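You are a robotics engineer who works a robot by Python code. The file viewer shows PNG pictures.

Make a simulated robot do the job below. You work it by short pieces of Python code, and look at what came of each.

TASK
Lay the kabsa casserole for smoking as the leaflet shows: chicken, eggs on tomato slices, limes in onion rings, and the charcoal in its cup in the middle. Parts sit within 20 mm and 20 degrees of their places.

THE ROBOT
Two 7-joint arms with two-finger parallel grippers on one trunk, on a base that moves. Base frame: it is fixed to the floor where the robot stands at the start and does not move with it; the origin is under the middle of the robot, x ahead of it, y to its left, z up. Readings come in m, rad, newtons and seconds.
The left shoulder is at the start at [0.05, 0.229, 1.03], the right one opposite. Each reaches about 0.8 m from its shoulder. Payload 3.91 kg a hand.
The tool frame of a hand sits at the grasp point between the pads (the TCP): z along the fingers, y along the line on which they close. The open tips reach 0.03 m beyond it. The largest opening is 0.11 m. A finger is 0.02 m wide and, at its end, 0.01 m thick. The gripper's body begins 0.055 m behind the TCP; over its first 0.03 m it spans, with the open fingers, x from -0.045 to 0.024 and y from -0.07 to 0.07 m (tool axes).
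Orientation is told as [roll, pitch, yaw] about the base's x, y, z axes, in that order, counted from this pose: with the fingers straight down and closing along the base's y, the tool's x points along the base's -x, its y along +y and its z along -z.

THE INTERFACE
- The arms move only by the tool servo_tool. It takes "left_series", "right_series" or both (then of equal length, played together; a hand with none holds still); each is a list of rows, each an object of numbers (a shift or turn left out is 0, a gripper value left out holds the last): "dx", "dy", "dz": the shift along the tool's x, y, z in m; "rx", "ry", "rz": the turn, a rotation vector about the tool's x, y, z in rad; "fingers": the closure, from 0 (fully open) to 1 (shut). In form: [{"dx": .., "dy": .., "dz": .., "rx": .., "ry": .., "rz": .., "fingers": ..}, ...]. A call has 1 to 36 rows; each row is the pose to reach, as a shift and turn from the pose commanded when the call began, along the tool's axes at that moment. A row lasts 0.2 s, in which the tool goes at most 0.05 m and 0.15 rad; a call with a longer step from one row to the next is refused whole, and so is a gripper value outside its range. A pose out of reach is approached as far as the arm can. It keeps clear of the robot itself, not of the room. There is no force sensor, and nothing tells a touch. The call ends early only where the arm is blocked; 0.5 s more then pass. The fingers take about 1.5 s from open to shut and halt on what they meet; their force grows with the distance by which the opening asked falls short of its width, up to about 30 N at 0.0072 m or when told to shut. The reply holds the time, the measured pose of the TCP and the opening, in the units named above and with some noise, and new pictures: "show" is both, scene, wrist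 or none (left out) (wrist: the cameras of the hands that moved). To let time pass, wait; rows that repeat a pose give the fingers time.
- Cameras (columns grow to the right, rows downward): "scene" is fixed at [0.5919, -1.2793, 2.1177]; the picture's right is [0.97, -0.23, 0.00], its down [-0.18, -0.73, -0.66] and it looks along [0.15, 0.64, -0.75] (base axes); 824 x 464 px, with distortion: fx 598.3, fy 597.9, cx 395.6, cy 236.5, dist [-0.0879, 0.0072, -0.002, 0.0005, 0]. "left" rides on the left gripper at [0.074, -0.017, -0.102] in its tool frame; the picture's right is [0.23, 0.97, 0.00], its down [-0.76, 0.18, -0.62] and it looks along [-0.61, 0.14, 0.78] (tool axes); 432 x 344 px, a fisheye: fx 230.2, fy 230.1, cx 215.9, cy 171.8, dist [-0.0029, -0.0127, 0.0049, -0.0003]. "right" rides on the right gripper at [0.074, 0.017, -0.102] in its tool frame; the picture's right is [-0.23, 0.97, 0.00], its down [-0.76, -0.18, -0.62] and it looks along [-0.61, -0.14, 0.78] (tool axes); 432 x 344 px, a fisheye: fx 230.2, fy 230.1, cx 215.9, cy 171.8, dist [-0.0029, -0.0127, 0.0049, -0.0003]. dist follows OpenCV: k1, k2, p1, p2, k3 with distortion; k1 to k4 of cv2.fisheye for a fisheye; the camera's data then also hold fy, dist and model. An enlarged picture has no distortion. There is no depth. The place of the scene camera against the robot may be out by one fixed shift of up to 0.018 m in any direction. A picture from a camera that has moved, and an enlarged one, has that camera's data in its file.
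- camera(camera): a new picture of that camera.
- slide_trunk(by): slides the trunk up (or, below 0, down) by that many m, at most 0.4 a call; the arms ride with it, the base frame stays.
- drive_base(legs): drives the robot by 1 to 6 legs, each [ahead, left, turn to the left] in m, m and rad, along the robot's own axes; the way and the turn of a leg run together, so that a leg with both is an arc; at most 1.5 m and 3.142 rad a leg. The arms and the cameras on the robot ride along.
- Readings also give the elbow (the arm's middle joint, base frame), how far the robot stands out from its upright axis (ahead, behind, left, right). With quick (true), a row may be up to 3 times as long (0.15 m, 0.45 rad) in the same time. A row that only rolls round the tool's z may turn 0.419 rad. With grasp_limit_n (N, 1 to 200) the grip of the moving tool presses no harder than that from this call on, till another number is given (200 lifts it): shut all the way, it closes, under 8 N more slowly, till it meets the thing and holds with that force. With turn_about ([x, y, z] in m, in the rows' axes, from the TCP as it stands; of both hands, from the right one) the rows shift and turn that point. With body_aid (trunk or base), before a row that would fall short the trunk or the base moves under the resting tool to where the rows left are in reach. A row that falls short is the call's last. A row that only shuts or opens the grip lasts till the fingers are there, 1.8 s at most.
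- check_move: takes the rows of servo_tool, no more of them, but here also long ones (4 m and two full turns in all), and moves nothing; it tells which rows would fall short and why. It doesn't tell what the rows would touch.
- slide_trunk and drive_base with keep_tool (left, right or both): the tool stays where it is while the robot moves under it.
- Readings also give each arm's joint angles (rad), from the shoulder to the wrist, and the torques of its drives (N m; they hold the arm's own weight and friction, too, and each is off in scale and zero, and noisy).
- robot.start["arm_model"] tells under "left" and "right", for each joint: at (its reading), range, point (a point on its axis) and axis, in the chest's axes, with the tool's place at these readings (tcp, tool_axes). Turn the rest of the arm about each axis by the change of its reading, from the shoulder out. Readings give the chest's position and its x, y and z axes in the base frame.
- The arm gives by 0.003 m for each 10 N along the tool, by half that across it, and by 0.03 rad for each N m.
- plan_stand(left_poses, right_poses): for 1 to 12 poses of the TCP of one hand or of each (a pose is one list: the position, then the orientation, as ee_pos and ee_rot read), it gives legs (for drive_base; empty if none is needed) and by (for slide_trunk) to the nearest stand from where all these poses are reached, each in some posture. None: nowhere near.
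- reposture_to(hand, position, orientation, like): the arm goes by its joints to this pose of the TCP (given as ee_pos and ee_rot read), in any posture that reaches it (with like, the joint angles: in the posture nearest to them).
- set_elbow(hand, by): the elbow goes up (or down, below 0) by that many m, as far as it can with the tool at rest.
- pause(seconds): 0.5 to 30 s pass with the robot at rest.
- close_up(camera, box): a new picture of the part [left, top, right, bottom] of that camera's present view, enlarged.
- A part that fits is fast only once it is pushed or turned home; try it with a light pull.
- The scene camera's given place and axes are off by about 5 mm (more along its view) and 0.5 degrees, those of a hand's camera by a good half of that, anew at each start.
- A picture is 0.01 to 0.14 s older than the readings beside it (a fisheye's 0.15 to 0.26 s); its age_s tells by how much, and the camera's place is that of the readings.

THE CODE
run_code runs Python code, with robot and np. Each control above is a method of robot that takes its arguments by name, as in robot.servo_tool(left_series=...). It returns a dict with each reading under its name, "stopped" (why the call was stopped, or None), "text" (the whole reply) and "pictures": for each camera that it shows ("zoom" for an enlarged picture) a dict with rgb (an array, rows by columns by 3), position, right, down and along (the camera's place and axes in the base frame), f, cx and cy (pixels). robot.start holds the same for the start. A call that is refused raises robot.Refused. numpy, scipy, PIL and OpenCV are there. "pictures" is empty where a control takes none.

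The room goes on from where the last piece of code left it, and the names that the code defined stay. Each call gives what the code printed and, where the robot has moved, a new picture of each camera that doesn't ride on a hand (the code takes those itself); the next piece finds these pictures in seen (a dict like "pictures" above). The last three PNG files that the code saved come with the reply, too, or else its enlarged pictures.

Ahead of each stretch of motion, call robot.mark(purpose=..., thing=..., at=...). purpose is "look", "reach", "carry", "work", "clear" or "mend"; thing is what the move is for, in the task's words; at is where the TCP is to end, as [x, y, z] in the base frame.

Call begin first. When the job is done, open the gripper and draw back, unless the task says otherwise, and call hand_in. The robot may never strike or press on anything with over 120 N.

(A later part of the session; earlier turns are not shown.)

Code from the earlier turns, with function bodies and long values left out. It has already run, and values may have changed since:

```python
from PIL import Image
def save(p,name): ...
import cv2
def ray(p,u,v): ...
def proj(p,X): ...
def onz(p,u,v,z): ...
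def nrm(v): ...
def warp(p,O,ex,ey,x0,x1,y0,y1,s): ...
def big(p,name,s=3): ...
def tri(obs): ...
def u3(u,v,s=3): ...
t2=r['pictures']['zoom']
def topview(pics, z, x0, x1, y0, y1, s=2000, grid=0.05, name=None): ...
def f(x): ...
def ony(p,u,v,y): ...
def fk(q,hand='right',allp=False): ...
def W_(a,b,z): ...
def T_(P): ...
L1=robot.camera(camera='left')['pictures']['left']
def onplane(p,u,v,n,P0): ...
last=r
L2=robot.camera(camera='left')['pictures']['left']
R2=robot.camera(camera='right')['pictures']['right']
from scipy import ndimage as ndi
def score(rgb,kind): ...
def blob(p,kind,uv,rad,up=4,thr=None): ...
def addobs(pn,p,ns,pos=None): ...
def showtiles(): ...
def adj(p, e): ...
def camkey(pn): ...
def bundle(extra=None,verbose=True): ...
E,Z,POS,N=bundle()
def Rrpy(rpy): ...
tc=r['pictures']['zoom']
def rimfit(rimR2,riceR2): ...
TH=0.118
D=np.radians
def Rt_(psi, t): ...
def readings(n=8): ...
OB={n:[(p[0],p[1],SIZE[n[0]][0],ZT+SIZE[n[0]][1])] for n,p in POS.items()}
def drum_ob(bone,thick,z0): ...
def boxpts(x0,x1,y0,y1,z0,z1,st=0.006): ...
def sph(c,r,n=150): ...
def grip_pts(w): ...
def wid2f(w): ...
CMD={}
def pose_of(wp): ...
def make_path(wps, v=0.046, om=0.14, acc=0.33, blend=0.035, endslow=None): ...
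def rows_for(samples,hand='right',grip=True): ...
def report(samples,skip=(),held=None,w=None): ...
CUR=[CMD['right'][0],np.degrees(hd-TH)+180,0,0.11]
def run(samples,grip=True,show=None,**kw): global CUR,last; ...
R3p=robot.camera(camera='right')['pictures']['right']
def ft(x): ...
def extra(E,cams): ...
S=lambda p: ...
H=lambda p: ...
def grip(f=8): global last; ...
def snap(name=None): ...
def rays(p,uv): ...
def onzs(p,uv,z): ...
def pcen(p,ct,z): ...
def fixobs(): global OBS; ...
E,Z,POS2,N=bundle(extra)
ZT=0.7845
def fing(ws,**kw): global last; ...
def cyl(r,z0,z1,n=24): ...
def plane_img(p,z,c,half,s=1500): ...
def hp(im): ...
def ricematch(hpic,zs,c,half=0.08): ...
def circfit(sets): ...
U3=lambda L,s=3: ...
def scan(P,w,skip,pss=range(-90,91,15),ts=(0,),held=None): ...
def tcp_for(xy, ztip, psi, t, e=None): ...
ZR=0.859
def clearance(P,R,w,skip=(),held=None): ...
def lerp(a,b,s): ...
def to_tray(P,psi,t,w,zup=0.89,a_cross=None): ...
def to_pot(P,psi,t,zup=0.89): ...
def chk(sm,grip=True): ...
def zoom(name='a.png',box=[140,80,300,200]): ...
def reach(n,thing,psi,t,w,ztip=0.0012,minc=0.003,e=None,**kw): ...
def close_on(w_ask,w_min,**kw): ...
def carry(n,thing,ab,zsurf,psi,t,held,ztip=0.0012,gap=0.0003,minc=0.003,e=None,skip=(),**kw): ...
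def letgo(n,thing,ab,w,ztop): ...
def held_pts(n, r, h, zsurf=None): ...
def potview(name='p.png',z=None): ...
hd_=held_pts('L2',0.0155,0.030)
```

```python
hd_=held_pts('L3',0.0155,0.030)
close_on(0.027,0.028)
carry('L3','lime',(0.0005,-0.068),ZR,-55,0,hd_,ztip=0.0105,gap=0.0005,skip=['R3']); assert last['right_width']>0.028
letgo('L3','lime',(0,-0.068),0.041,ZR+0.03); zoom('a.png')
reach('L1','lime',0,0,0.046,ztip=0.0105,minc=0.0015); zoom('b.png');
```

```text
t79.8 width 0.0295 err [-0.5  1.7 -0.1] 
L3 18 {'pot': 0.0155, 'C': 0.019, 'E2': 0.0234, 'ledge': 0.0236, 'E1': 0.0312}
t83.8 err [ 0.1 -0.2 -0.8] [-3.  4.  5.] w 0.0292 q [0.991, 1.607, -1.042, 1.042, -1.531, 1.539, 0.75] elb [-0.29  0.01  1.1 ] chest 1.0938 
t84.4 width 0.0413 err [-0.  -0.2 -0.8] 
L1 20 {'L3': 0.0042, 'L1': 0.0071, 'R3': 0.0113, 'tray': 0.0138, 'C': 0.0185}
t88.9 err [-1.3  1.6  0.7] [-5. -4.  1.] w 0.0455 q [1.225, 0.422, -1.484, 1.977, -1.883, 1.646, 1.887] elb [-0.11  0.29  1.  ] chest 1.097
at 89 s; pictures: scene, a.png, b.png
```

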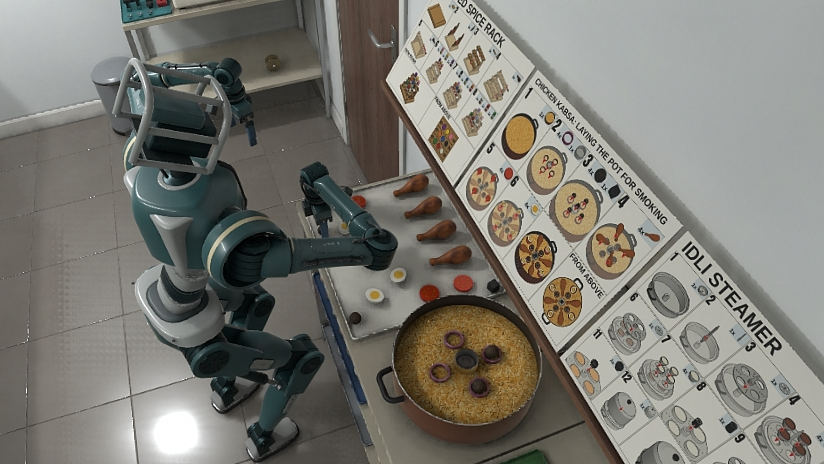

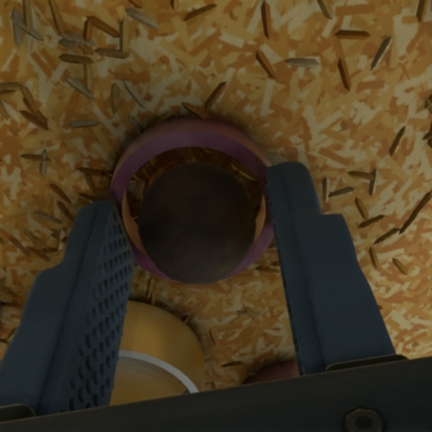

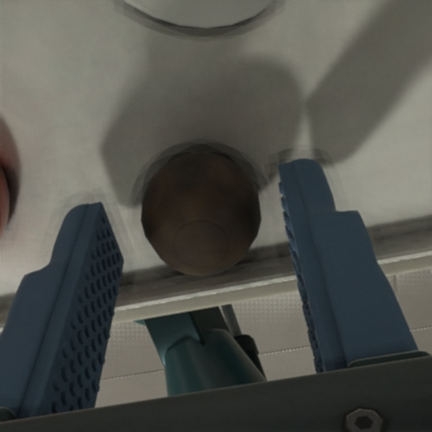

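```python
hd_=held_pts('L1',0.0155,0.030)
close_on(0.027,0.028)
carry('L1','lime',(0,0.068),ZR,-40,0,hd_,ztip=0.0105,gap=0.0005,skip=['R4'],e=0.011); assert last['right_width']>0.028
letgo('L1','lime',(0,0.068),0.041,ZR+0.03); zoom('a.png')
reach('L4','lime',0,-10,0.046,ztip=0.0098,minc=0.0015); zoom('b.png');
```

```text
t90.2 width 0.03 err [-1.3  1.5  0.6] 
L1 18 {'pot': 0.0155, 'tray': 0.0164, 'C': 0.017, 'ledge': 0.0262, 'E1': 0.0276}
t94.2 err [-0.3  0.7  0.9] [3. 3. 2.] w 0.0294 q [1.133, 1.632, -1.173, 1.536, -1.539, 1.532, 0.962] elb [-0.3   0.01  1.1 ] chest 1.0936 
t94.7 width 0.0406 err [-0.4  0.6  0.9] 
L4 13 {'L1': 0.0045, 'tray': 0.0051, 'L4': 0.007, 'R4': 0.0107, 'C': 0.013}
t97.8 err [-0.7  0.7 -0.2] [ 3. -0.  0.] w 0.0458 q [1.031, 1.656, -1.389, 2.367, -1.639, 1.37, 1.065] elb [-0.3   0.01  1.1 ] chest 1.0931
at 98 s; pictures: scene, a.png, b.png
```

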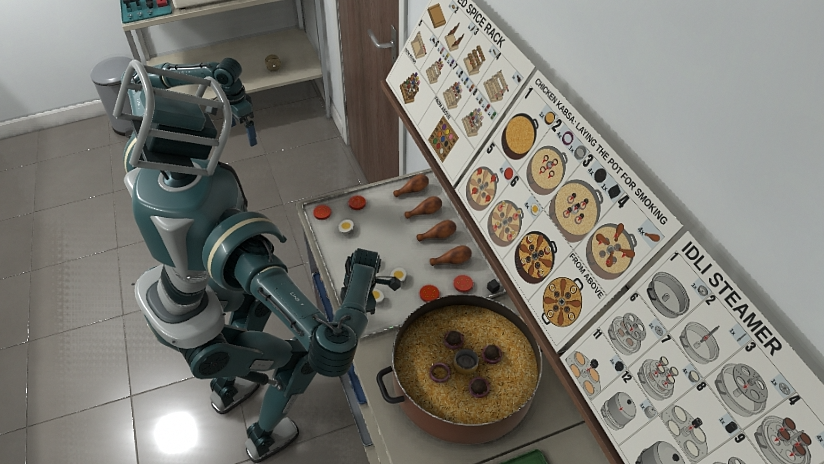

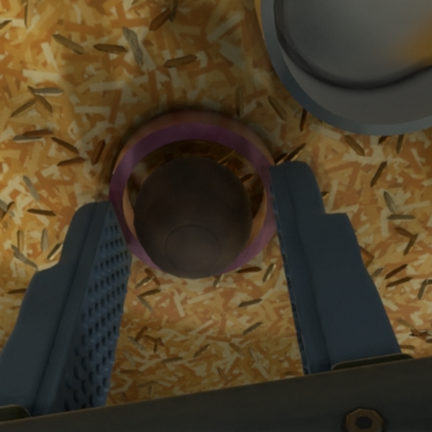

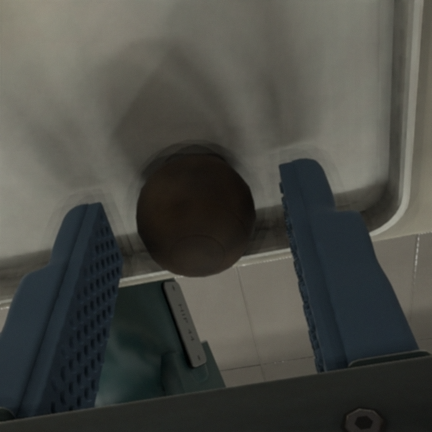

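```python
hd_=held_pts('L4',0.0155,0.030)
close_on(0.027,0.028)
carry('L4','lime',(-0.068,0),ZR,-20,-10,hd_,ztip=0.0098,gap=0.001,skip=['R2'],minc=0.002); assert last['right_width']>0.028
letgo('L4','lime',(-0.068,0),0.041,ZR+0.03); zoom('a.png')
ktop=np.array([onz(S(tc),u,v,0.806) for u,v in [(344,188),(406,153),(458,207),(394,243)]]); POS['K']=np.array([*ktop.mean(0)[:2],0.795]); print(T_(POS['K']))
OB['K']=[(POS['K'][0],POS['K'][1],0.013,ZT+0.024)]
PK=tcp_for(POS['K'],ZT+0.0155,12,30,e=0.004); g=T_(PK); c=T_(CUR[0]); print(g)
Rk=Rt_(12,30)
hov=PK+np.array([0,0,0.035])
sm=make_path([tuple(CUR),(W_(c[0],c[1],0.955),-20,-6,0.041,0.025),(W_(0.02,0.19,0.962),0,18,0.044,0.05),(W_(g[0]-0.03,g[1],0.915),12,30,0.044,0.03),(hov,12,30,0.044)],endslow=0.2)
print(len(sm),report(sm)); chk(sm)
print({k:round(v,4) for k,v in clearance(PK,Rk,0.042).items() if v<0.04})
```

```text
t99.1 width 0.0298 err [-1.1  0.4  1.3] 
L4 14 {'tray': 0.0119, 'pot': 0.015, 'C': 0.0245, 'ledge': 0.0377, 'E4': 0.041}
t102.4 err [-1.2  1.   0.5] [ 1.  0. -1.] w 0.0295 q [1.145, 1.77, -1.26, 1.438, -1.41, 1.637, 0.379] elb [-0.33 -0.    1.12] chest 1.0911 
t102.9 width 0.0408 err [-0.9  0.9  0.8] 
[0.19405896 0.21901808 0.795     ]
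[0.18352162 0.2167783  0.83073076]
13 {'L4': 0.0045, 'pot': 0.0073, 'R2': 0.0104, 'wall': 0.0191, 'C': 0.0258}
{'T3': np.float64(0.0339), 'K': np.float64(0.008), 'pot': np.float64(-0.0011), 'wall': np.float64(0.0191), 'tray': np.float64(0.0047)}
at 103 s; pictures: scene, a.png
```

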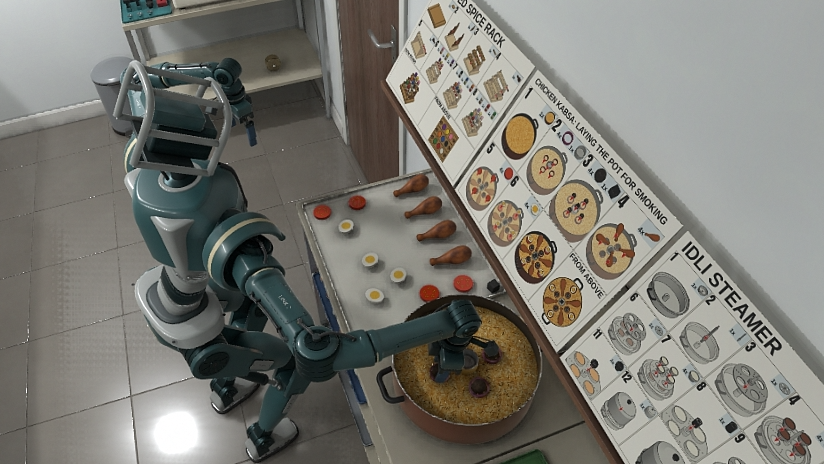

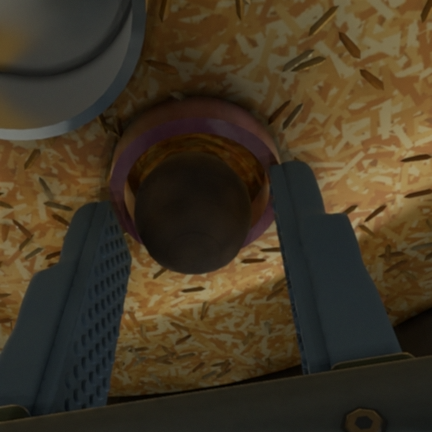

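```python
for t in (22,25,28,31):
    o=[]
    for ps in (-10,-5,0,4,8,12):
        c=clearance(tcp_for(POS['K'],ZT+0.0155,ps,t,e=0.004),Rt_(ps,t),0.042); o.append('%d: pot %.0f wall %.0f tray %.0f'%(ps,c['pot']*1e3,c['wall']*1e3,c['tray']*1e3))
    print(t,' | '.join(o))
r=robot.close_up(camera='scene',box=[410,300,500,390]); save(r['pictures']['zoom'],'b.png')
print('wall',[T_(onz(H(R2),*u3(*uv),0.779)).round(3) for uv in [(215,548),(255,556)]],[T_(onz(adj(L1,E[1]),*u3(*uv),0.779)).round(3) for uv in [(5,645),(80,668)]])
```

```text
22 -10: pot 20 wall 3 tray 5 | -5: pot 16 wall 1 tray 5 | 0: pot 11 wall -1 tray 5 | 4: pot 8 wall -2 tray 5 | 8: pot 6 wall -2 tray 5 | 12: pot 4 wall -3 tray 5
25 -10: pot 18 wall 12 tray 5 | -5: pot 13 wall 10 tray 5 | 0: pot 7 wall 8 tray 5 | 4: pot 4 wall 7 tray 5 | 8: pot 2 wall 6 tray 5 | 12: pot 0 wall 5 tray 5
28 -10: pot 16 wall 20 tray 5 | -5: pot 11 wall 18 tray 5 | 0: pot 4 wall 17 tray 5 | 4: pot -1 wall 16 tray 5 | 8: pot -1 wall 15 tray 5 | 12: pot -1 wall 14 tray 5
31 -10: pot 15 wall 28 tray 5 | -5: pot 8 wall 27 tray 5 | 0: pot 2 wall 26 tray 5 | 4: pot -0 wall 24 tray 5 | 8: pot -0 wall 23 tray 5 | 12: pot -2 wall 22 tray 5
wall [array([0.234, 0.047, 0.779]), array([0.237, 0.093, 0.779])] [array([ 0.253, -0.01 ,  0.779]), array([0.254, 0.152, 0.779])]
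at 103 s; pictures: b.png
```

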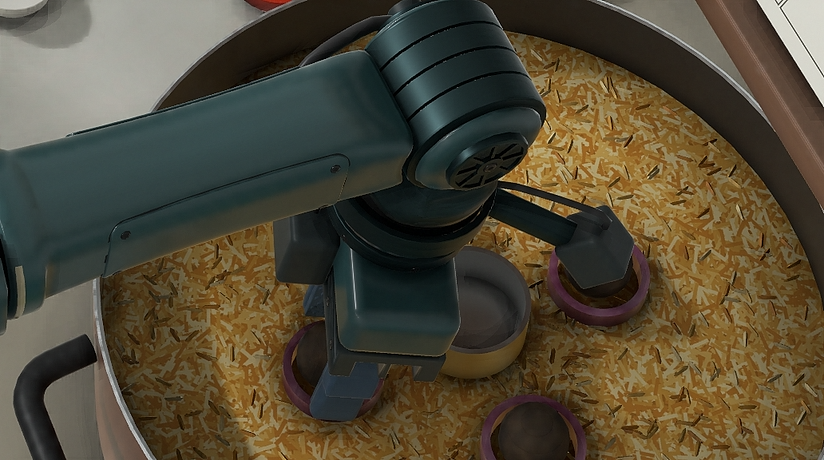

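```python
zb_=r['pictures']['zoom']; im=cv2.resize(zb_['rgb'],None,fx=2,fy=2,interpolation=cv2.INTER_CUBIC)
import itertools
def drawbox(im,p,P,R,bx,col,s=2):
    C=np.array(list(itertools.product(bx[0:2],bx[2:4],bx[4:6]))); uv=(proj(p,C@R.T+P)+.5)*s-.5
    for i in range(8):
        for j in range(i):
            if bin(i^j).count('1')==1: cv2.line(im,tuple(uv[i].round().astype(int)),tuple(uv[j].round().astype(int)),col,1)
Pn,Rn=CMD['right']
drawbox(im,S(zb_),Pn,Rn,(-.026,.026,-.07,.07,-.115,-.055),(255,255,0))
drawbox(im,S(zb_),Pn,Rn,(-.048,-.02,-.03,.03,-.125,-.07),(255,0,255))
for c,rr in [((.08,.017,-.11),.025),((0,0,-.19),.04)]:
    X=Rn@np.array(c)+Pn; uv=(proj(S(zb_),X)[0]+.5)*2; cv2.circle(im,tuple(uv.astype(int)),int(2*rr*zb_['f']/((X-zb_['position'])@zb_['along'])),(0,255,255),1)
Image.fromarray(im).save('b.png')
```

```text
at 103 s; pictures: b.png
```

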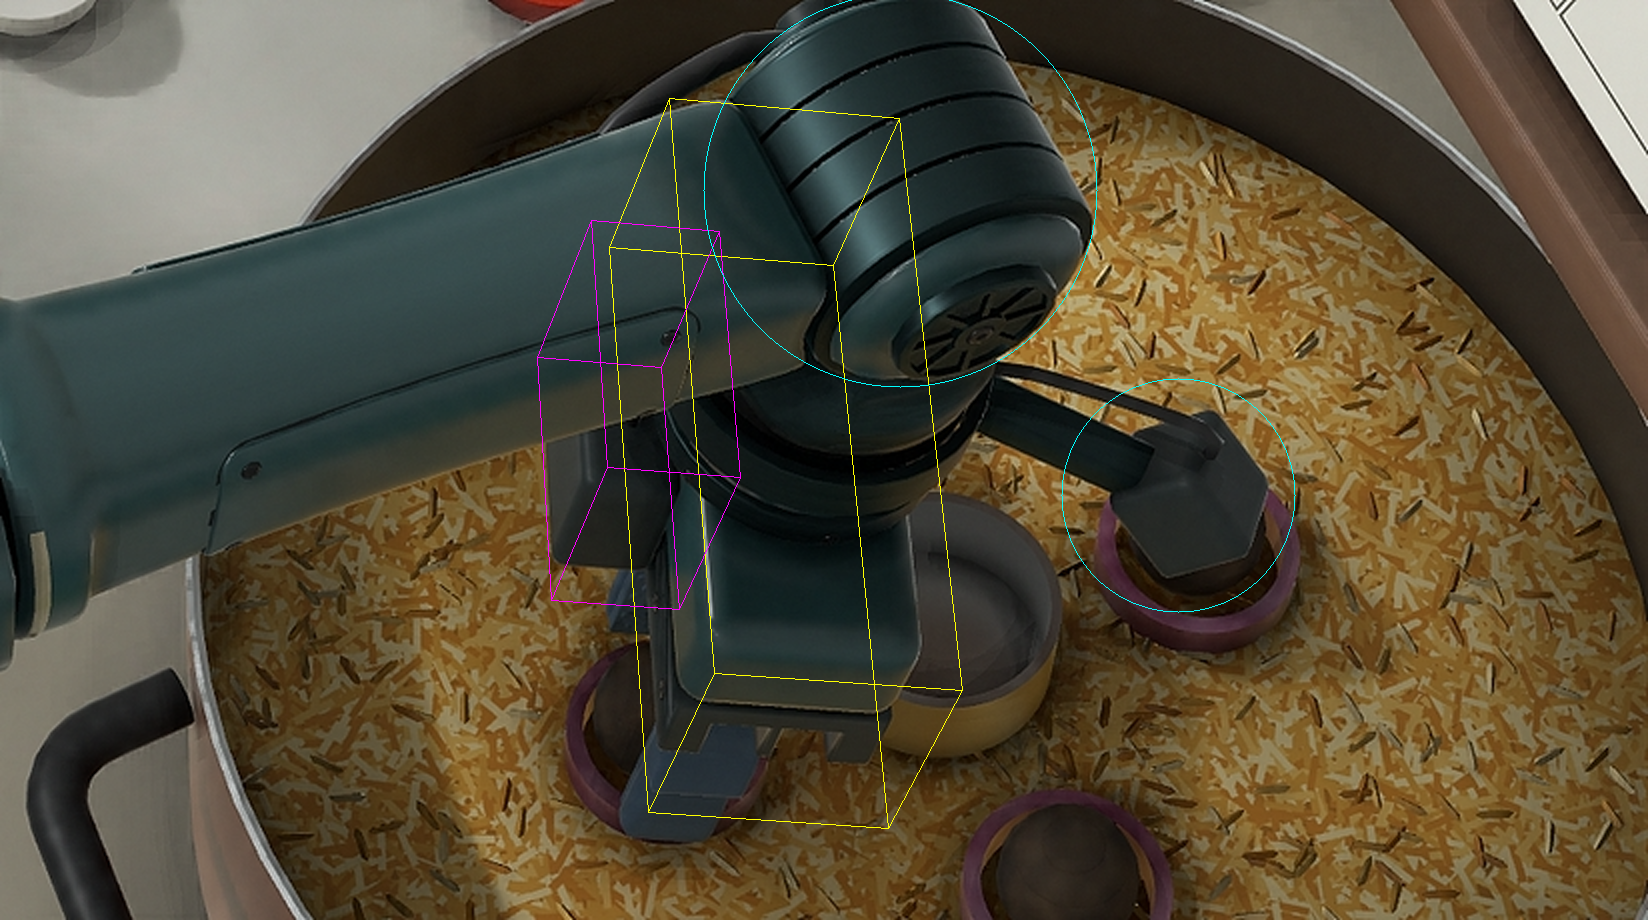

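```python
B0=boxpts(-.048,.026,-.066,.066,-.125,-.055,.006)
lim=np.interp(B0[:,0],[-.048,-.026],[0.032,0.066]); B0[:,1]=np.clip(B0[:,1],-lim,lim)
BODY=np.vstack([B0,boxpts(-.04,.04,-.04,.04,-.16,-.115,.015),sph((.08,.017,-.11),.024),sph((0,0,-.19),.042)])
for t in (25,27,29):
    o=[]
    for ps in (-5,0,4,8,12):
        c=clearance(tcp_for(POS['K'],ZT+0.0155,ps,t,e=0.004),Rt_(ps,t),0.042); o.append('%d: pot %.0f wall %.0f tray %.0f'%(ps,c['pot']*1e3,c['wall']*1e3,c['tray']*1e3))
    print(t,' | '.join(o))
KPS,KT=7,27
PK=tcp_for(POS['K'],ZT+0.0155,KPS,KT,e=0.004); g=T_(PK); c=T_(CUR[0])
hov=PK+np.array([0,0,0.028])
sm=make_path([tuple(CUR),(W_(c[0],c[1],0.955),-20,-6,0.041,0.025),(W_(0.02,0.19,0.962),0,18,0.044,0.05),(W_(g[0]-0.02,g[1],0.92),KPS,KT,0.044,0.03),(hov,KPS,KT,0.044)],endslow=0.2)
rep=report(sm); print(len(sm),rep); chk(sm); assert min(rep.values())>0.003
robot.mark(purpose='reach',thing='charcoal',at=[float(x) for x in PK])
run(sm); h=snap('h.png'); zk=zoom('a.png',[140,50,300,180])
```

```text
25 -5: pot 24 wall 11 tray 5 | 0: pot 23 wall 9 tray 5 | 4: pot 22 wall 8 tray 5 | 8: pot 22 wall 7 tray 5 | 12: pot 22 wall 6 tray 5
27 -5: pot 22 wall 16 tray 5 | 0: pot 20 wall 15 tray 5 | 4: pot 19 wall 14 tray 5 | 8: pot 19 wall 13 tray 5 | 12: pot 18 wall 12 tray 5
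29 -5: pot 20 wall 22 tray 5 | 0: pot 17 wall 21 tray 5 | 4: pot 15 wall 19 tray 5 | 8: pot 15 wall 19 tray 5 | 12: pot 14 wall 17 tray 5
13 {'L4': 0.0045, 'R2': 0.0107, 'wall': 0.0129, 'pot': 0.0168, 'K': 0.0215}
t105.9 err [-0.1  0.1  1.2] [ 2. -1. -5.] w 0.0443 q [1.232, 1.134, -1.279, 1.253, -1.871, 1.068, 0.389] elb [-0.18  0.09  1.05] chest 1.0938
at 106 s; pictures: scene, h.png, a.png
```

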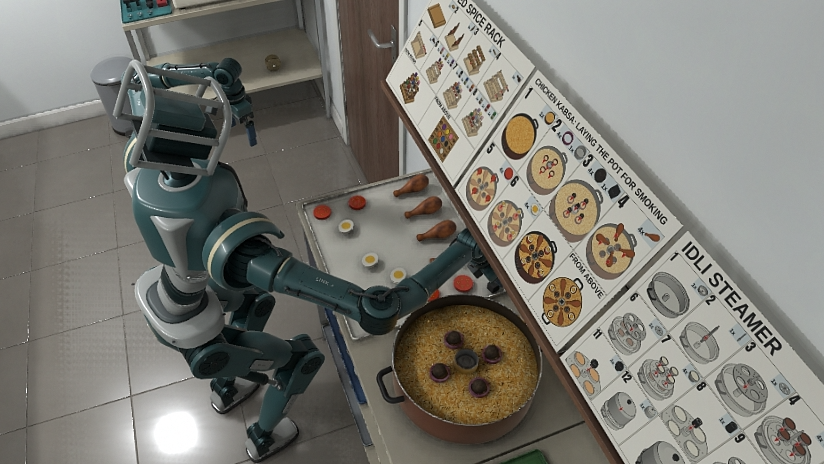

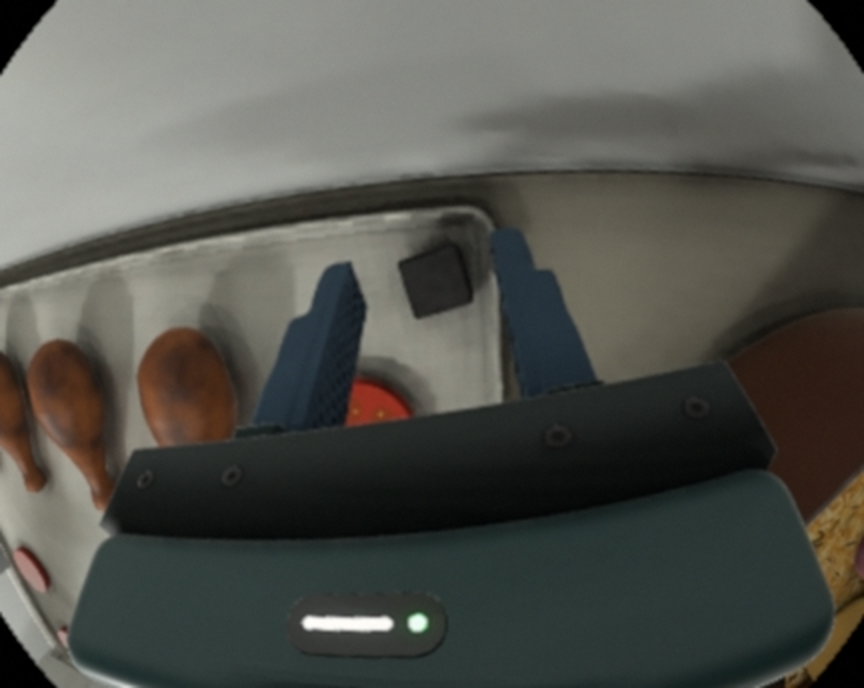

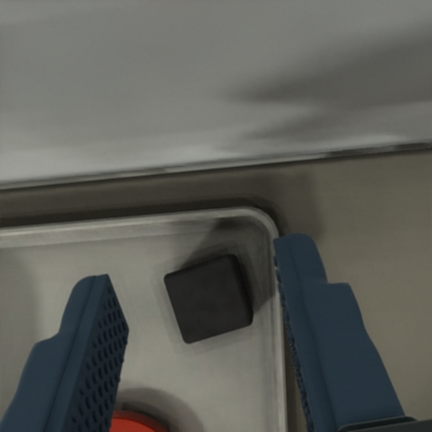

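```python
hk=H(zk); print(np.round([T_(onz(hk,u,v,0.806)) for u,v in [(163,276),(233,253),(254,323),(184,345)]],4))
X,res=tri([(hk,208.5,299),(S(tc),400.5,198)]); print(T_(X).round(4),res)
X2,res=tri([(hk,264,218),(S(tc),501,250)]); print('rim corner',T_(X2).round(4),res)
print('cam',T_(hk['position']).round(3),'table back',T_(onz(hk,216,170,0.779)).round(3))
```

```text
[[0.2011 0.2334 0.806 ]
 [0.2065 0.2099 0.806 ]
 [0.1834 0.2046 0.806 ]
 [0.1776 0.2285 0.806 ]]
[0.1929 0.2184 0.8075] [np.float64(0.0005954989526152925), np.float64(0.0005954989526154283)]
rim corner [0.2179 0.1987 0.794 ] [np.float64(0.000737672189175609), np.float64(0.0007376721891755608)]
cam [0.205 0.202 0.983] table back [0.237 0.215 0.779]
at 106 s; pictures: none, as the robot has not moved
```

```python
POS['K']=W_(0.1927,0.2188,0.795); KPS=11
PK=tcp_for(POS['K'],ZT+0.015,KPS,KT,e=0.004)
sm=make_path([tuple(CUR),(PK,KPS,KT,0.038)],endslow=0.12); print(report(sm)); run(sm)
zoom('a.png')
hK=held_pts('K',0.017,0.024)
close_on(0.019,0.0205); zoom('b.png');
```

```text
{'tray': 0.0043, 'K': 0.006, 'wall': 0.013, 'pot': 0.0171, 'T3': 0.0342}
t107.0 err [ 0.5  0.3 -0.5] [-0.  0. -2.] w 0.0385 q [1.175, 1.126, -1.283, 1.218, -1.833, 0.991, 0.286] elb [-0.18  0.09  1.04] chest 1.0938 
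t108.5 width 0.0248 err [ 0.  -0.1  0.7]
at 109 s; pictures: scene, a.png, b.png
```

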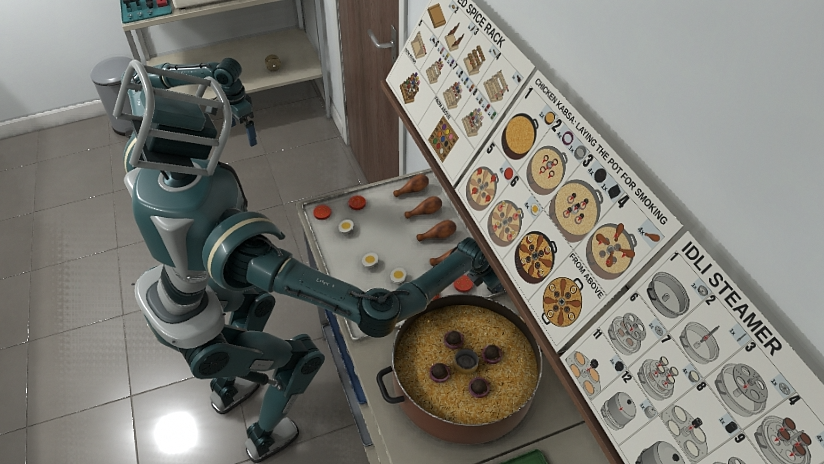

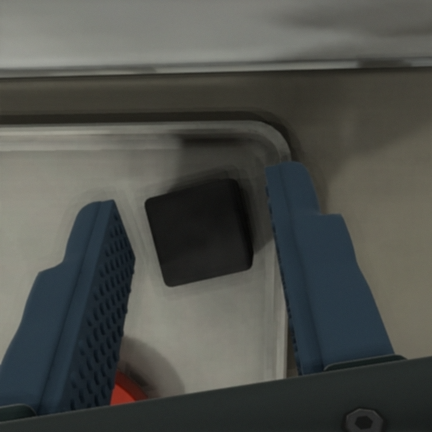

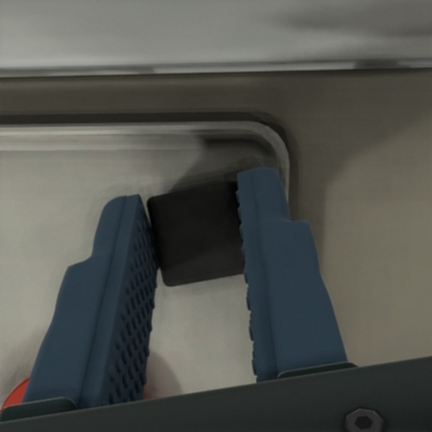

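```python
c=T_(CUR[0]); PKp=tcp_for(W_(0.0003,-0.0003,0),ZR+0.0258,-1,KT,e=0.004); g=T_(PKp); w=CUR[3]
sm=make_path([tuple(CUR),(W_(c[0]-0.003,c[1],0.90),KPS,KT,w,0.035),(W_(0.075,0.225,0.972),6,KT,w,0.04),(W_(g[0],g[1],0.97),-1,KT,w,0.035),(PKp,-1,KT,w)],endslow=0.14)
rep=report(sm,skip=['K','C'],held=hK,w=0.025); print(len(sm),rep); chk(sm,False); assert min(rep.values())>0.003
robot.mark(purpose='carry',thing='charcoal',at=[float(x) for x in PKp])
run(sm,grip=False); zoom('a.png');
```

```text
14 {'tray': 0.0133, 'wall': 0.0138, 'ledge': 0.0191, 'pot': 0.0202, 'R3': 0.0272}
t111.7 err [ 0.3 -0.9  0.6] [1. 1. 2.] w 0.0248 q [1.321, 1.958, -1.466, 1.703, -1.555, 0.967, 0.136] elb [-0.39 -0.01  1.12] chest 1.0976
at 112 s; pictures: scene, a.png
```

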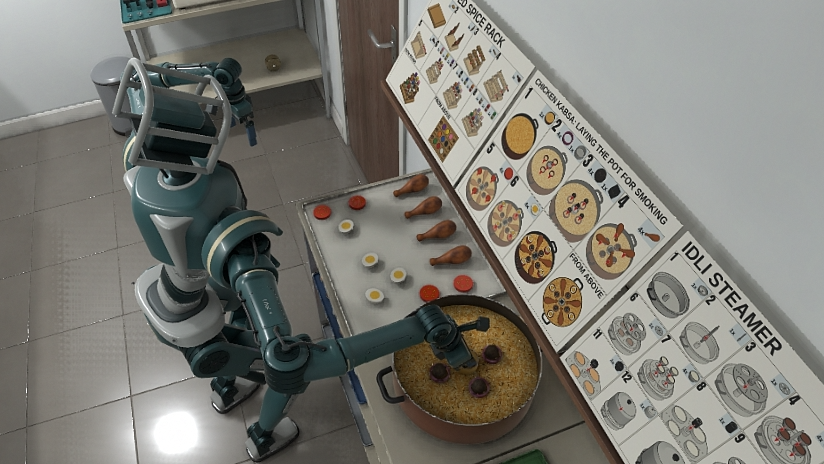

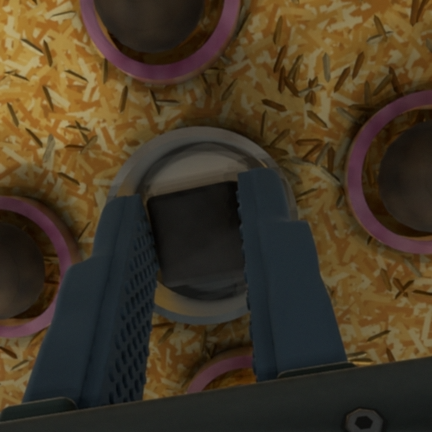

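```python
letgo('K','charcoal',(0,0),0.035,ZR+0.027); zoom('a.png')
ab=np.array(Image.open('above.png')).astype(float)
m=(ab[...,0]<150)&(ab[...,0]>70)&(ab[...,1]<90)&(ab[...,0]>1.5*ab[...,1])
m=ndi.binary_opening(ndi.binary_fill_holes(m),iterations=4); lab,n=ndi.label(m)
for k in range(1,n+1):
    yy,xx=np.nonzero(lab==k)
    if len(yy)<5000: continue
    Q=np.stack([xx-443,555-yy],1)*0.549e-3; c=Q.mean(0); u=np.linalg.svd(Q-c,full_matrices=False)[2][0]; u*=np.sign(u@c); s_=Q@u; t_=(Q-c)@[-u[1],u[0]]
    print('angle',np.degrees(np.arctan2(*u[::-1])).round(1),np.degrees(np.arctan2(*c[::-1])).round(1),'r',s_.min().round(4),s_.max().round(4),'prof',[round(np.ptp(t_[np.abs(s_-x)<0.001])*500,1) for x in np.linspace(s_.min()+.001,s_.max()-.001,16)])
def dmask(p):
    a=p['rgb'].astype(float)+1; return ((a[...,0]-a[...,2])/(a[...,0]+a[...,2])>0.22)
vis=[]
for p_ in (t2,R2,R3p):
    vis.append(cv2.resize((dmask(p_)*255).astype(np.uint8),(600,400)))
Image.fromarray(np.hstack(vis)).save('b.png')
```

```text
t112.3 width 0.0356 err [ 0.1 -0.7  0.6] 
angle 134.7 135.1 r 0.0435 0.1611 prof [np.float64(6.6), np.float64(8.2), np.float64(6.6), np.float64(7.0), np.float64(8.3), np.float64(11.1), np.float64(13.2), np.float64(16.1), np.float64(18.8), np.float64(20.2), np.float64(21.7), np.float64(22.3), np.float64(21.4), np.float64(19.4), np.float64(15.7), np.float64(6.8)]
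angle 44.4 44.5 r 0.0438 0.1592 prof [np.float64(6.8), np.float64(8.7), np.float64(7.0), np.float64(7.6), np.float64(9.7), np.float64(11.6), np.float64(14.2), np.float64(16.7), np.float64(19.6), np.float64(21.2), np.float64(22.5), np.float64(23.3), np.float64(22.7), np.float64(21.2), np.float64(16.7), np.float64(7.6)]
angle -135.4 -134.5 r 0.045 0.1572 prof [np.float64(8.7), np.float64(8.7), np.float64(7.0), np.float64(8.0), np.float64(9.7), np.float64(11.6), np.float64(14.0), np.float64(17.1), np.float64(19.6), np.float64(21.2), np.float64(22.5), np.float64(23.5), np.float64(22.9), np.float64(20.8), np.float64(16.9), np.float64(8.0)]
angle -45.0 -44.5 r 0.0443 0.1627 prof [np.float64(7.0), np.float64(8.5), np.float64(6.6), np.float64(7.4), np.float64(8.9), np.float64(10.5), np.float64(12.8), np.float64(15.5), np.float64(18.4), np.float64(19.4), np.float64(21.9), np.float64(22.9), np.float64(21.9), np.float64(19.8), np.float64(15.9), np.float64(7.0)]
at 112 s; pictures: scene, a.png, b.png
```

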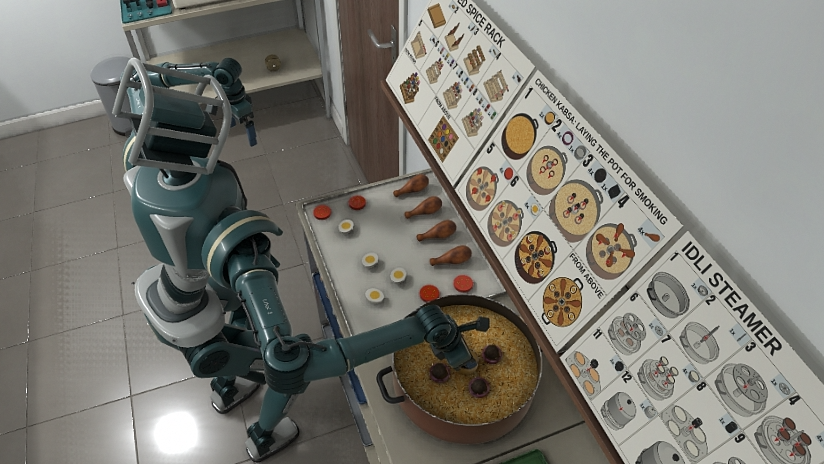

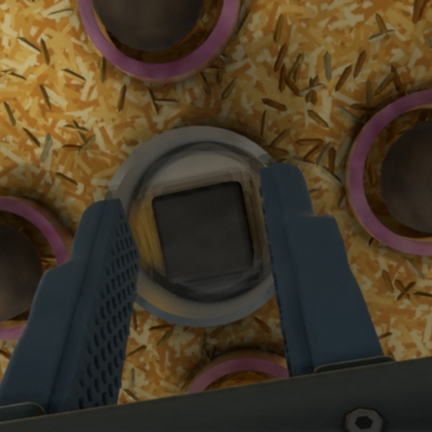

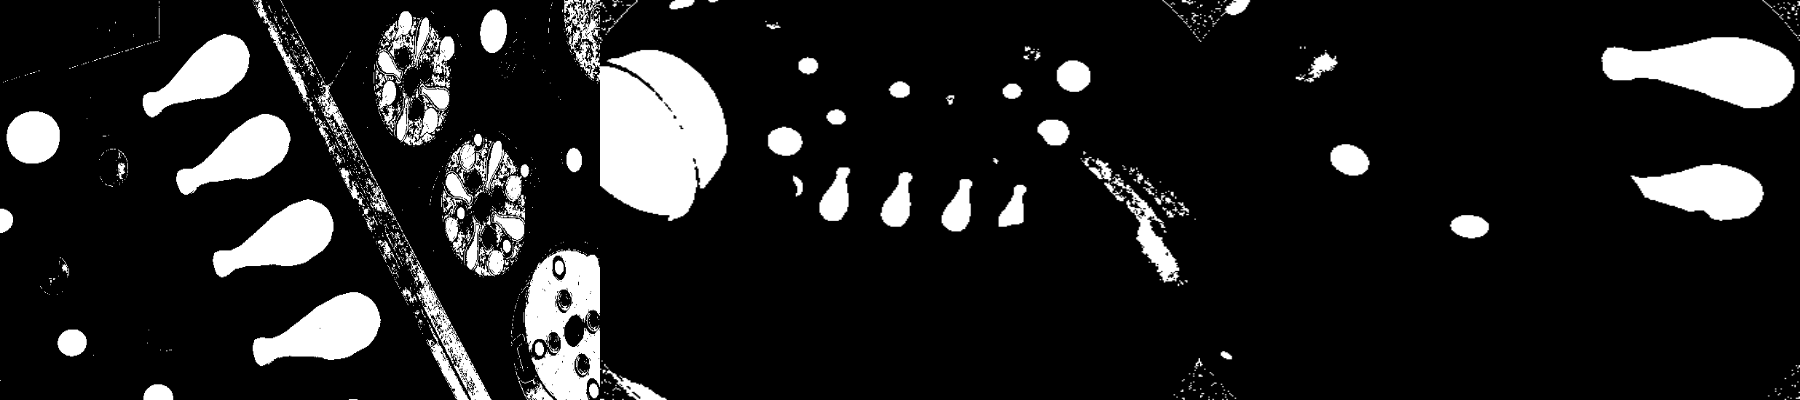

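```python
from scipy.optimize import minimize
DS=np.linspace(0.0,0.120,17); DRr=np.array([7,10,8.3,8,9.5,11.3,13.6,16.3,19,21,22.6,23.6,23.6,22.6,20,15.5,5])*1e-3
com=(DS*DRr**2).sum()/(DRr**2).sum(); print('com from bone',com)
def drum_pts(x,n=20):
    cx,cy,cz,yaw,pit=x[:5]; u=np.array([np.cos(yaw)*np.cos(pit),np.sin(yaw)*np.cos(pit),np.sin(pit)]); v=np.array([-np.sin(yaw),np.cos(yaw),0]); w=np.cross(u,v)
    a=np.linspace(0,2*np.pi,n,endpoint=False)
    return np.array([cx,cy,cz])+(DS-0.08)[:,None,None]*u+DRr[:,None,None]*(np.cos(a)[:,None]*v+np.sin(a)[:,None]*w)
def drum_fit(x0,views,free=5):
    data=[]
    for p_,up in views:
        m=cv2.resize(p_['rgb'],None,fx=up,fy=up,interpolation=cv2.INTER_CUBIC); m=dmask({'rgb':m}); lab,n=ndi.label(ndi.binary_fill_holes(m))
        uv=((proj(p_,x0[:3])[0]+.5)*up).astype(int); k=lab[uv[1],uv[0]]; yy,xx=np.nonzero(lab==k)
        u0,v0=xx.min()-25,yy.min()-25; M=np.zeros((yy.max()-v0+25,xx.max()-u0+25),np.uint8); M[yy-v0,xx-u0]=1; data.append((p_,up,u0,v0,M))
    def cost(y):
        x=np.array(x0,float); x[:free]+=y*np.array([.003,.003,.003,.05,.05])[:free]; P=drum_pts(x); c=0
        for p_,up,u0,v0,M in data:
            uv=((proj(p_,P.reshape(-1,3))+.5)*up-.5-[u0,v0]).reshape(len(DS),-1,2); R_=np.zeros_like(M)
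            for i in range(len(DS)-1): cv2.fillConvexPoly(R_,cv2.convexHull((uv[i:i+2].reshape(-1,2)*16).astype(np.int32)),1,shift=4)
            c+=(R_!=M).sum()/M.sum()
        return c
    y=np.zeros(free)
    for sc_ in (1.5,0.5):
        s=minimize(cost,y,method='Nelder-Mead',options=dict(initial_simplex=np.vstack([y,y+sc_*np.eye(free)]),xatol=0.02,fatol=1e-4)); y=s.x
    x=np.array(x0,float); x[:free]+=y*np.array([.003,.003,.003,.05,.05])[:free]; return x,s.fun/len(views)
DF={}
for n,x0,vs in [('D1',[0.99,0.03,0.805,0.12,0.15],[(S(t2),1)]),('D2',[1.0,-0.072,0.805,0.12,0.15],[(S(t2),1),(H(R2),4),(adj(L2,E[1]),4)]),('D3',[1.012,-0.172,0.805,0.12,0.15],[(S(t2),1),(H(R2),4),(H(R3p),2)]),('D4',[1.025,-0.275,0.805,0.08,0.15],[(S(t2),1),(H(R2),4)])]:
    if n=='D1': continue
    DF[n],c=drum_fit(x0,vs); print(n,DF[n].round(4),T_(DF[n][:3]).round(4),np.degrees(DF[n][3]-TH).round(1),round(c,3))
zz=np.mean([DF[n][2] for n in DF]); pp=np.mean([DF[n][4] for n in DF])
_pts=drum_pts
def drum_fit_xyyaw(x0,views):
    global drum_pts
    drum_pts=lambda x,n=20:_pts([x[0],x[1],x0[2],x0[3]+(x[2]-x0[2])/.003*.05,x0[4]],n)
    x,c=drum_fit(x0,views,free=3); drum_pts=_pts
    return np.array([x[0],x[1],x0[2],x0[3]+(x[2]-x0[2])/.003*.05,x0[4]]),c
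DF['D1'],c=drum_fit_xyyaw([0.99,0.03,zz,0.12,pp],[(S(t2),1)]); n='D1'; print(n,DF[n].round(4),T_(DF[n][:3]).round(4),np.degrees(DF[n][3]-TH).round(1),round(c,3))
print('lowest',drum_pts(DF['D3'])[...,2].min(1).round(4))
```

```text
com from bone 0.07481127983361043
D2 [ 0.9995 -0.0734  0.8054  0.1364  0.1499] [0.1455 0.5533 0.8054] 1.1 0.04
D3 [ 1.0112 -0.1761  0.8056  0.0505  0.1627] [0.1451 0.45   0.8056] -3.9 0.051
D4 [ 1.0216 -0.2795  0.8056 -0.0387  0.1529] [0.1432 0.346  0.8056] -9.0 0.041
D1 [0.9882 0.0297 0.8055 0.2299 0.1552] [0.1465 0.657  0.8055] 6.4 0.031
lowest [0.7857 0.7839 0.7868 0.7883 0.7881 0.7875 0.7865 0.785  0.7836 0.7828
 0.7824 0.7827 0.7839 0.7861 0.7899 0.7955 0.8071]
at 112 s; pictures: none, as the robot has not moved
```

```python
def drum_set(n,G,yaw,zs):
    u=np.array([np.cos(yaw),np.sin(yaw)]); G=np.array(G[:2])
    OB[n]=[(*(G+u*(s-0.08)),r,zs+zt) for s,r,zt in [(0.008,.0105,.022),(0.022,.009,.023),(0.04,.0145,.032),(0.055,.02,.04),(0.07,.023,.046),(0.083,.0236,.048),(0.097,.023,.048)]]
for n in DF: drum_set(n,DF[n],DF[n][3],ZT)
def drum_tcp(G,zs,psi,t):
    R=Rt_(psi,t); f=np.array([np.cos(D(psi)+TH),np.sin(D(psi)+TH),0])
    return np.array([G[0],G[1],zs+0.0235])+0.001*f-0.015*R[:,2]
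def reach_drum(n,t,w=0.064):
    psi=np.degrees(DF[n][3]-TH); P=drum_tcp(DF[n],ZT,psi,t); g=T_(P); c=T_(CUR[0]); w0=CUR[3]
    z1=0.962 if CUR[2]>20 or c[0]<-0.03 else 0.94
    wps=[tuple(CUR),(W_(c[0],c[1],z1),CUR[1],CUR[2],w0,0.025),(W_(min(lerp(c[0],g[0],.4),0.03 if min(t,CUR[2])>20 else -0.04),0.23,0.962),lerp(CUR[1],psi,.6),lerp(CUR[2],t,.6),w,0.05),(W_(g[0]-0.012,g[1],0.895),psi,t,w,0.04),(P,psi,t,w)]
    sm=make_path(wps,endslow=0.16); rep=report(sm); print(n,len(sm),rep); chk(sm); assert min(rep.values())>0.003
    robot.mark(purpose='reach',thing='chicken drumstick',at=[float(x) for x in P]); run(sm)
reach_drum('D1',30); h=snap('h.png')
```

```text
D1 21 {'K': 0.0073, 'D1': 0.0079, 'C': 0.0103, 'tray': 0.0111, 'L3': 0.0244}
t117.0 err [-1.1  1.2 -0.5] [-3.  3. -5.] w 0.0641 q [1.302, 0.08, -1.388, 0.77, -2.313, 1.194, 1.026] elb [-0.12  0.4   1.02] chest 1.0956
at 117 s; pictures: scene, h.png
```

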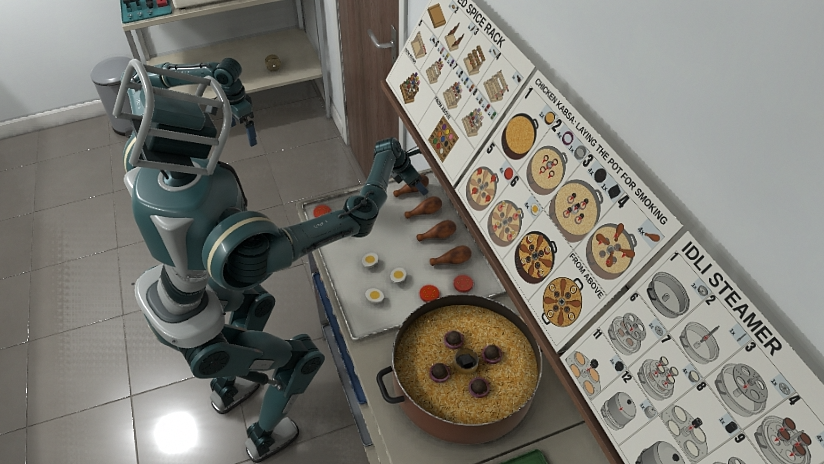

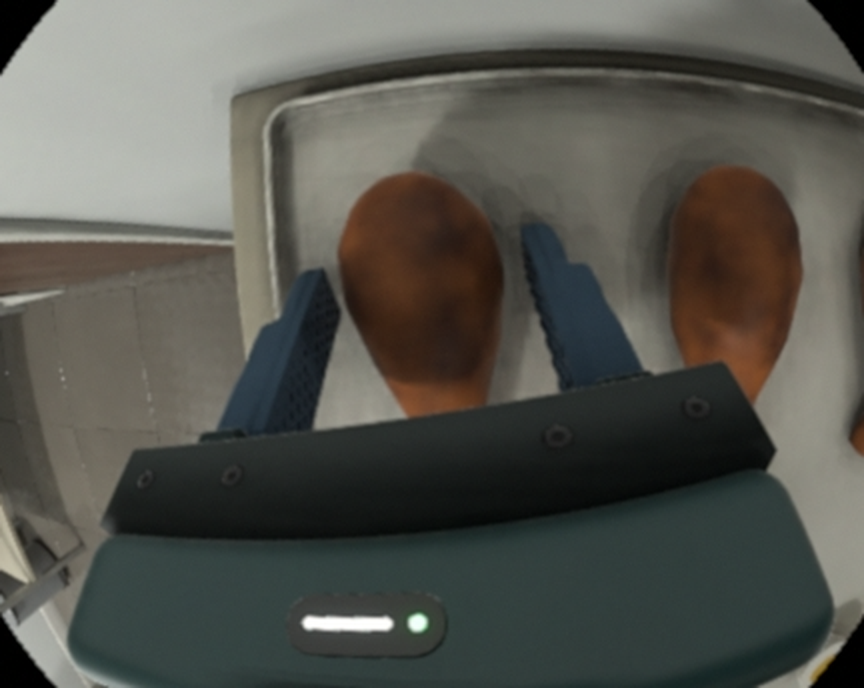

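```python
def overlay(p,pts,name,s=2):
    im=cv2.resize(p['rgb'],None,fx=s,fy=s,interpolation=cv2.INTER_CUBIC)
    for ring in pts:
        uv=((proj(p,ring)+.5)*s-.5).round().astype(np.int32); cv2.polylines(im,[uv],True,(0,255,255),1)
    Image.fromarray(im).save(name)
def held_drum(n):
    return (drum_pts(DF[n])-CUR[0])@Rt_(CUR[1],CUR[2])
def drum_path(ang,t,hover=0.0,r=0.1205):
    c=T_(CUR[0]); w=CUR[3]; G=W_(r*np.cos(D(ang)),r*np.sin(D(ang)),0); P=drum_tcp(G,ZR+hover,ang,t); g=T_(P); ps=CUR[1]
    if t>20:
        wps=[tuple(CUR),(W_(c[0]-0.005,c[1],0.89),ps,t,w,0.04),(W_(0.04,0.26,0.963),lerp(ps,ang,.4),t,w,0.05),(W_(g[0]-0.012*np.cos(D(ang)),g[1]-0.012*np.sin(D(ang)),0.963),ang,t,w,0.022),(P,ang,t,w)]
    else:
        wps=[tuple(CUR),(W_(c[0]-0.005,c[1],0.895),ps,t,w,0.04),(W_(-0.03,max(c[1]-0.07,0.30),0.945),lerp(ps,ang,.22),t,w,0.05),(W_(-0.07,0.22,0.968),lerp(ps,ang,.45),t,w,0.04),(W_(g[0]-0.01*np.cos(D(ang)),g[1]-0.01*np.sin(D(ang)),0.968),ang,t,w,0.022),(P,ang,t,w)]
    return make_path(wps,endslow=0.16),P,G
hD=held_drum('D1')
close_on(0.039,0.042,grasp_limit_n=15); h0=snap(); overlay(H(h0),hD@Rt_(CUR[1],CUR[2]).T+CUR[0],'a.png')
sm,P,G=drum_path(-45,30,hover=0.02); rep=report(sm,skip=['D1'],held=hD.reshape(-1,3),w=0.047); print(len(sm),rep); chk(sm,False); assert min(rep.values())>0.003
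robot.mark(purpose='carry',thing='chicken drumstick',at=[float(x) for x in drum_tcp(G,ZR,-45,30)])
run(sm,grip=False); h=snap(); overlay(H(h),hD@Rt_(CUR[1],CUR[2]).T+CUR[0],'b.png')
zs_=robot.close_up(camera='scene',box=[430,330,550,430])['pictures']['zoom']; overlay(S(zs_),(hD@Rt_(CUR[1],CUR[2]).T+CUR[0])[::4],'c.png',1)
```

```text
t118.5 width 0.0457 err [-1.1  1.2 -0.6] 
22 {'pot': 0.0092, 'C': 0.0137, 'tray': 0.0211, 'L3': 0.0221, 'L2': 0.0221}
t123.3 err [ 1.  -0.  -1.1] [-3.  3.  3.] w 0.0452 q [1.127, 1.59, -1.182, 1.21, -1.93, 1.159, 0.846] elb [-0.29  0.02  1.09] chest 1.0926
at 123 s; pictures: scene, a.png, b.png, c.png
```

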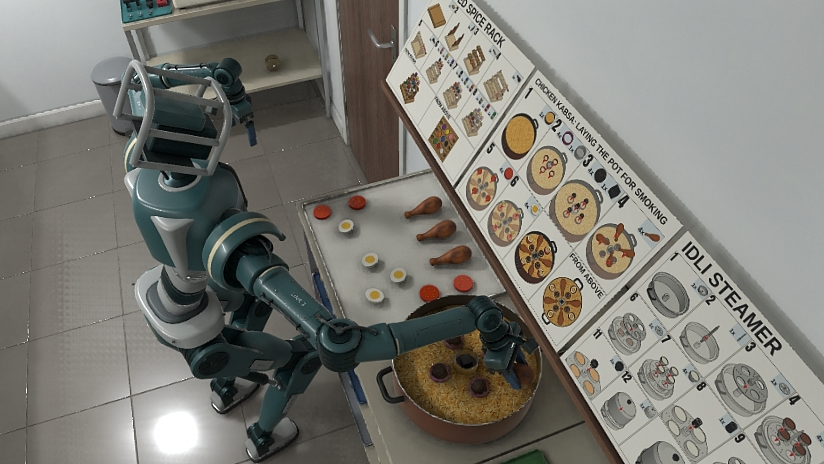

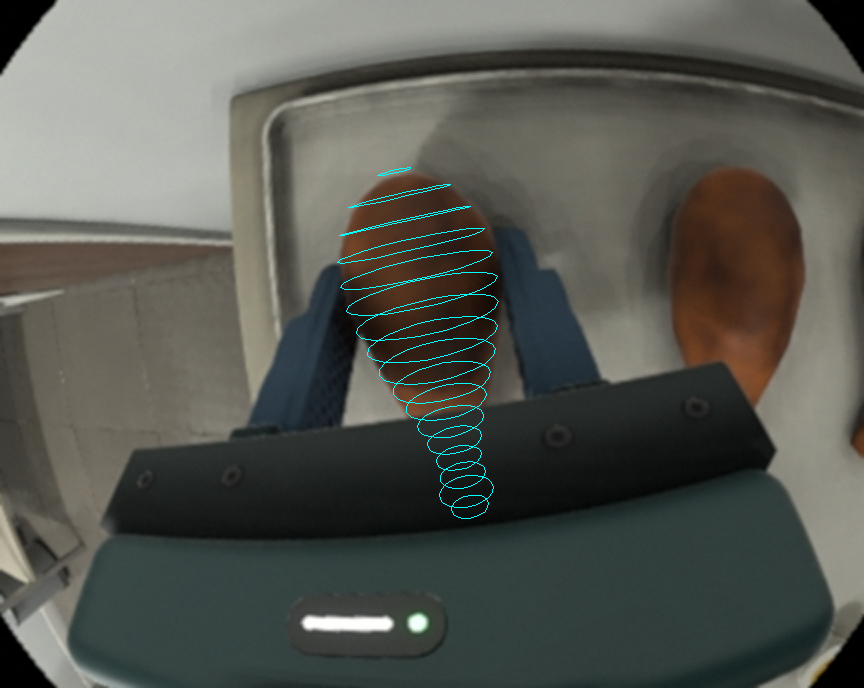

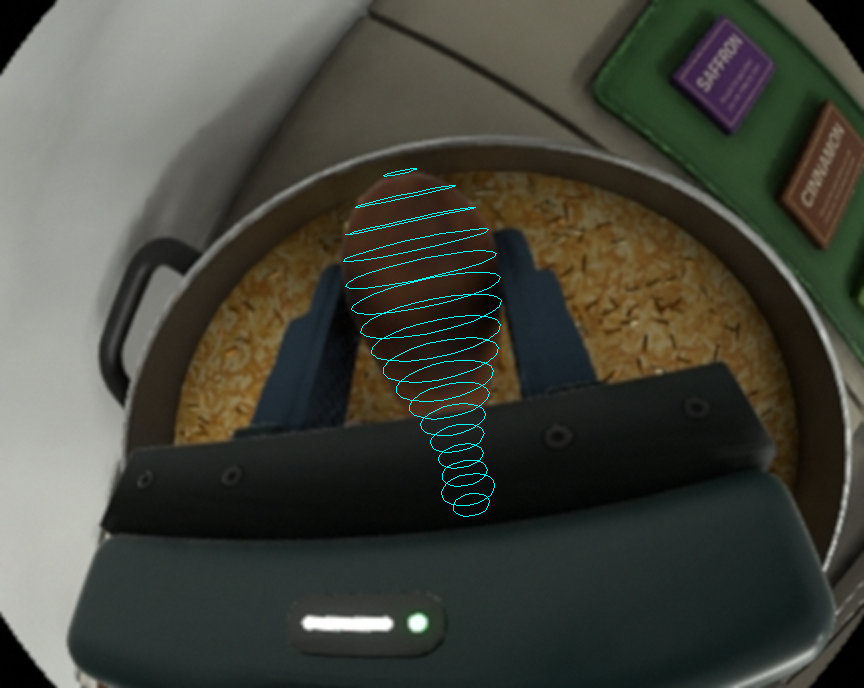

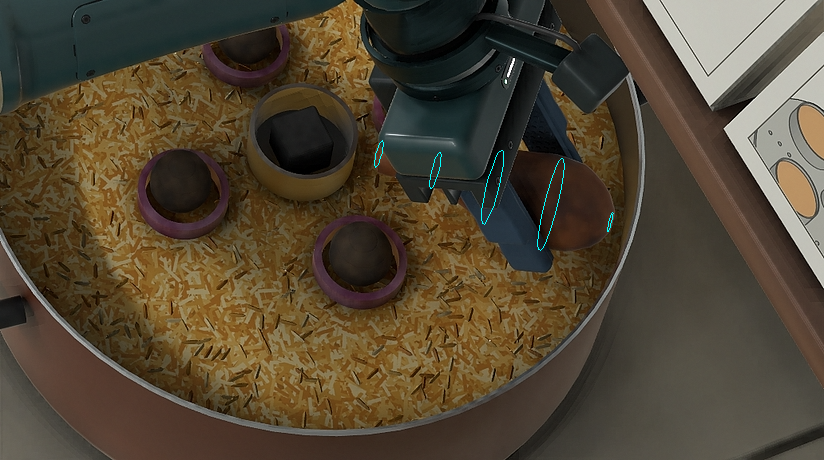

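```python
def drum_letgo(n,ang,G):
    robot.mark(purpose='clear',thing='chicken drumstick',at=[float(CUR[0][0]),float(CUR[0][1]),0.96])
    fing([0.060]); drum_set(n,G,D(ang)+TH,ZR)
sm=make_path([tuple(CUR),(drum_tcp(G,ZR,-45,30),-45,30,CUR[3])],endslow=0.1); run(sm,grip=False)
drum_letgo('D1',-45,G); h=snap(); overlay(H(h),hD@Rt_(CUR[1],CUR[2]).T+CUR[0],'a.png')
reach_drum('D2',30); h=snap(); overlay(H(h),drum_pts(DF['D2']),'b.png'); potview(z=ZR+0.02);
```

```text
t124.4 err [ 0.1 -0.   0.4] [-3.  3.  5.] w 0.0452 q [1.089, 1.587, -1.211, 1.206, -1.916, 1.1, 0.869] elb [-0.29  0.02  1.09] chest 1.0926 
t124.9 width 0.0599 err [ 0.1 -0.1  0.6] 
D2 21 {'D1': 0.0055, 'D2': 0.0083, 'ledge': 0.0249, 'pot': 0.0265, 'D3': 0.0305}
t129.6 err [-0.8  1.9 -0.3] [-0.  2.  2.] w 0.0639 q [1.204, 0.414, -1.283, 1.199, -2.398, 1.33, 1.131] elb [-0.11  0.3   1.  ] chest 1.0923
at 130 s; pictures: scene, a.png, b.png, p.png
```

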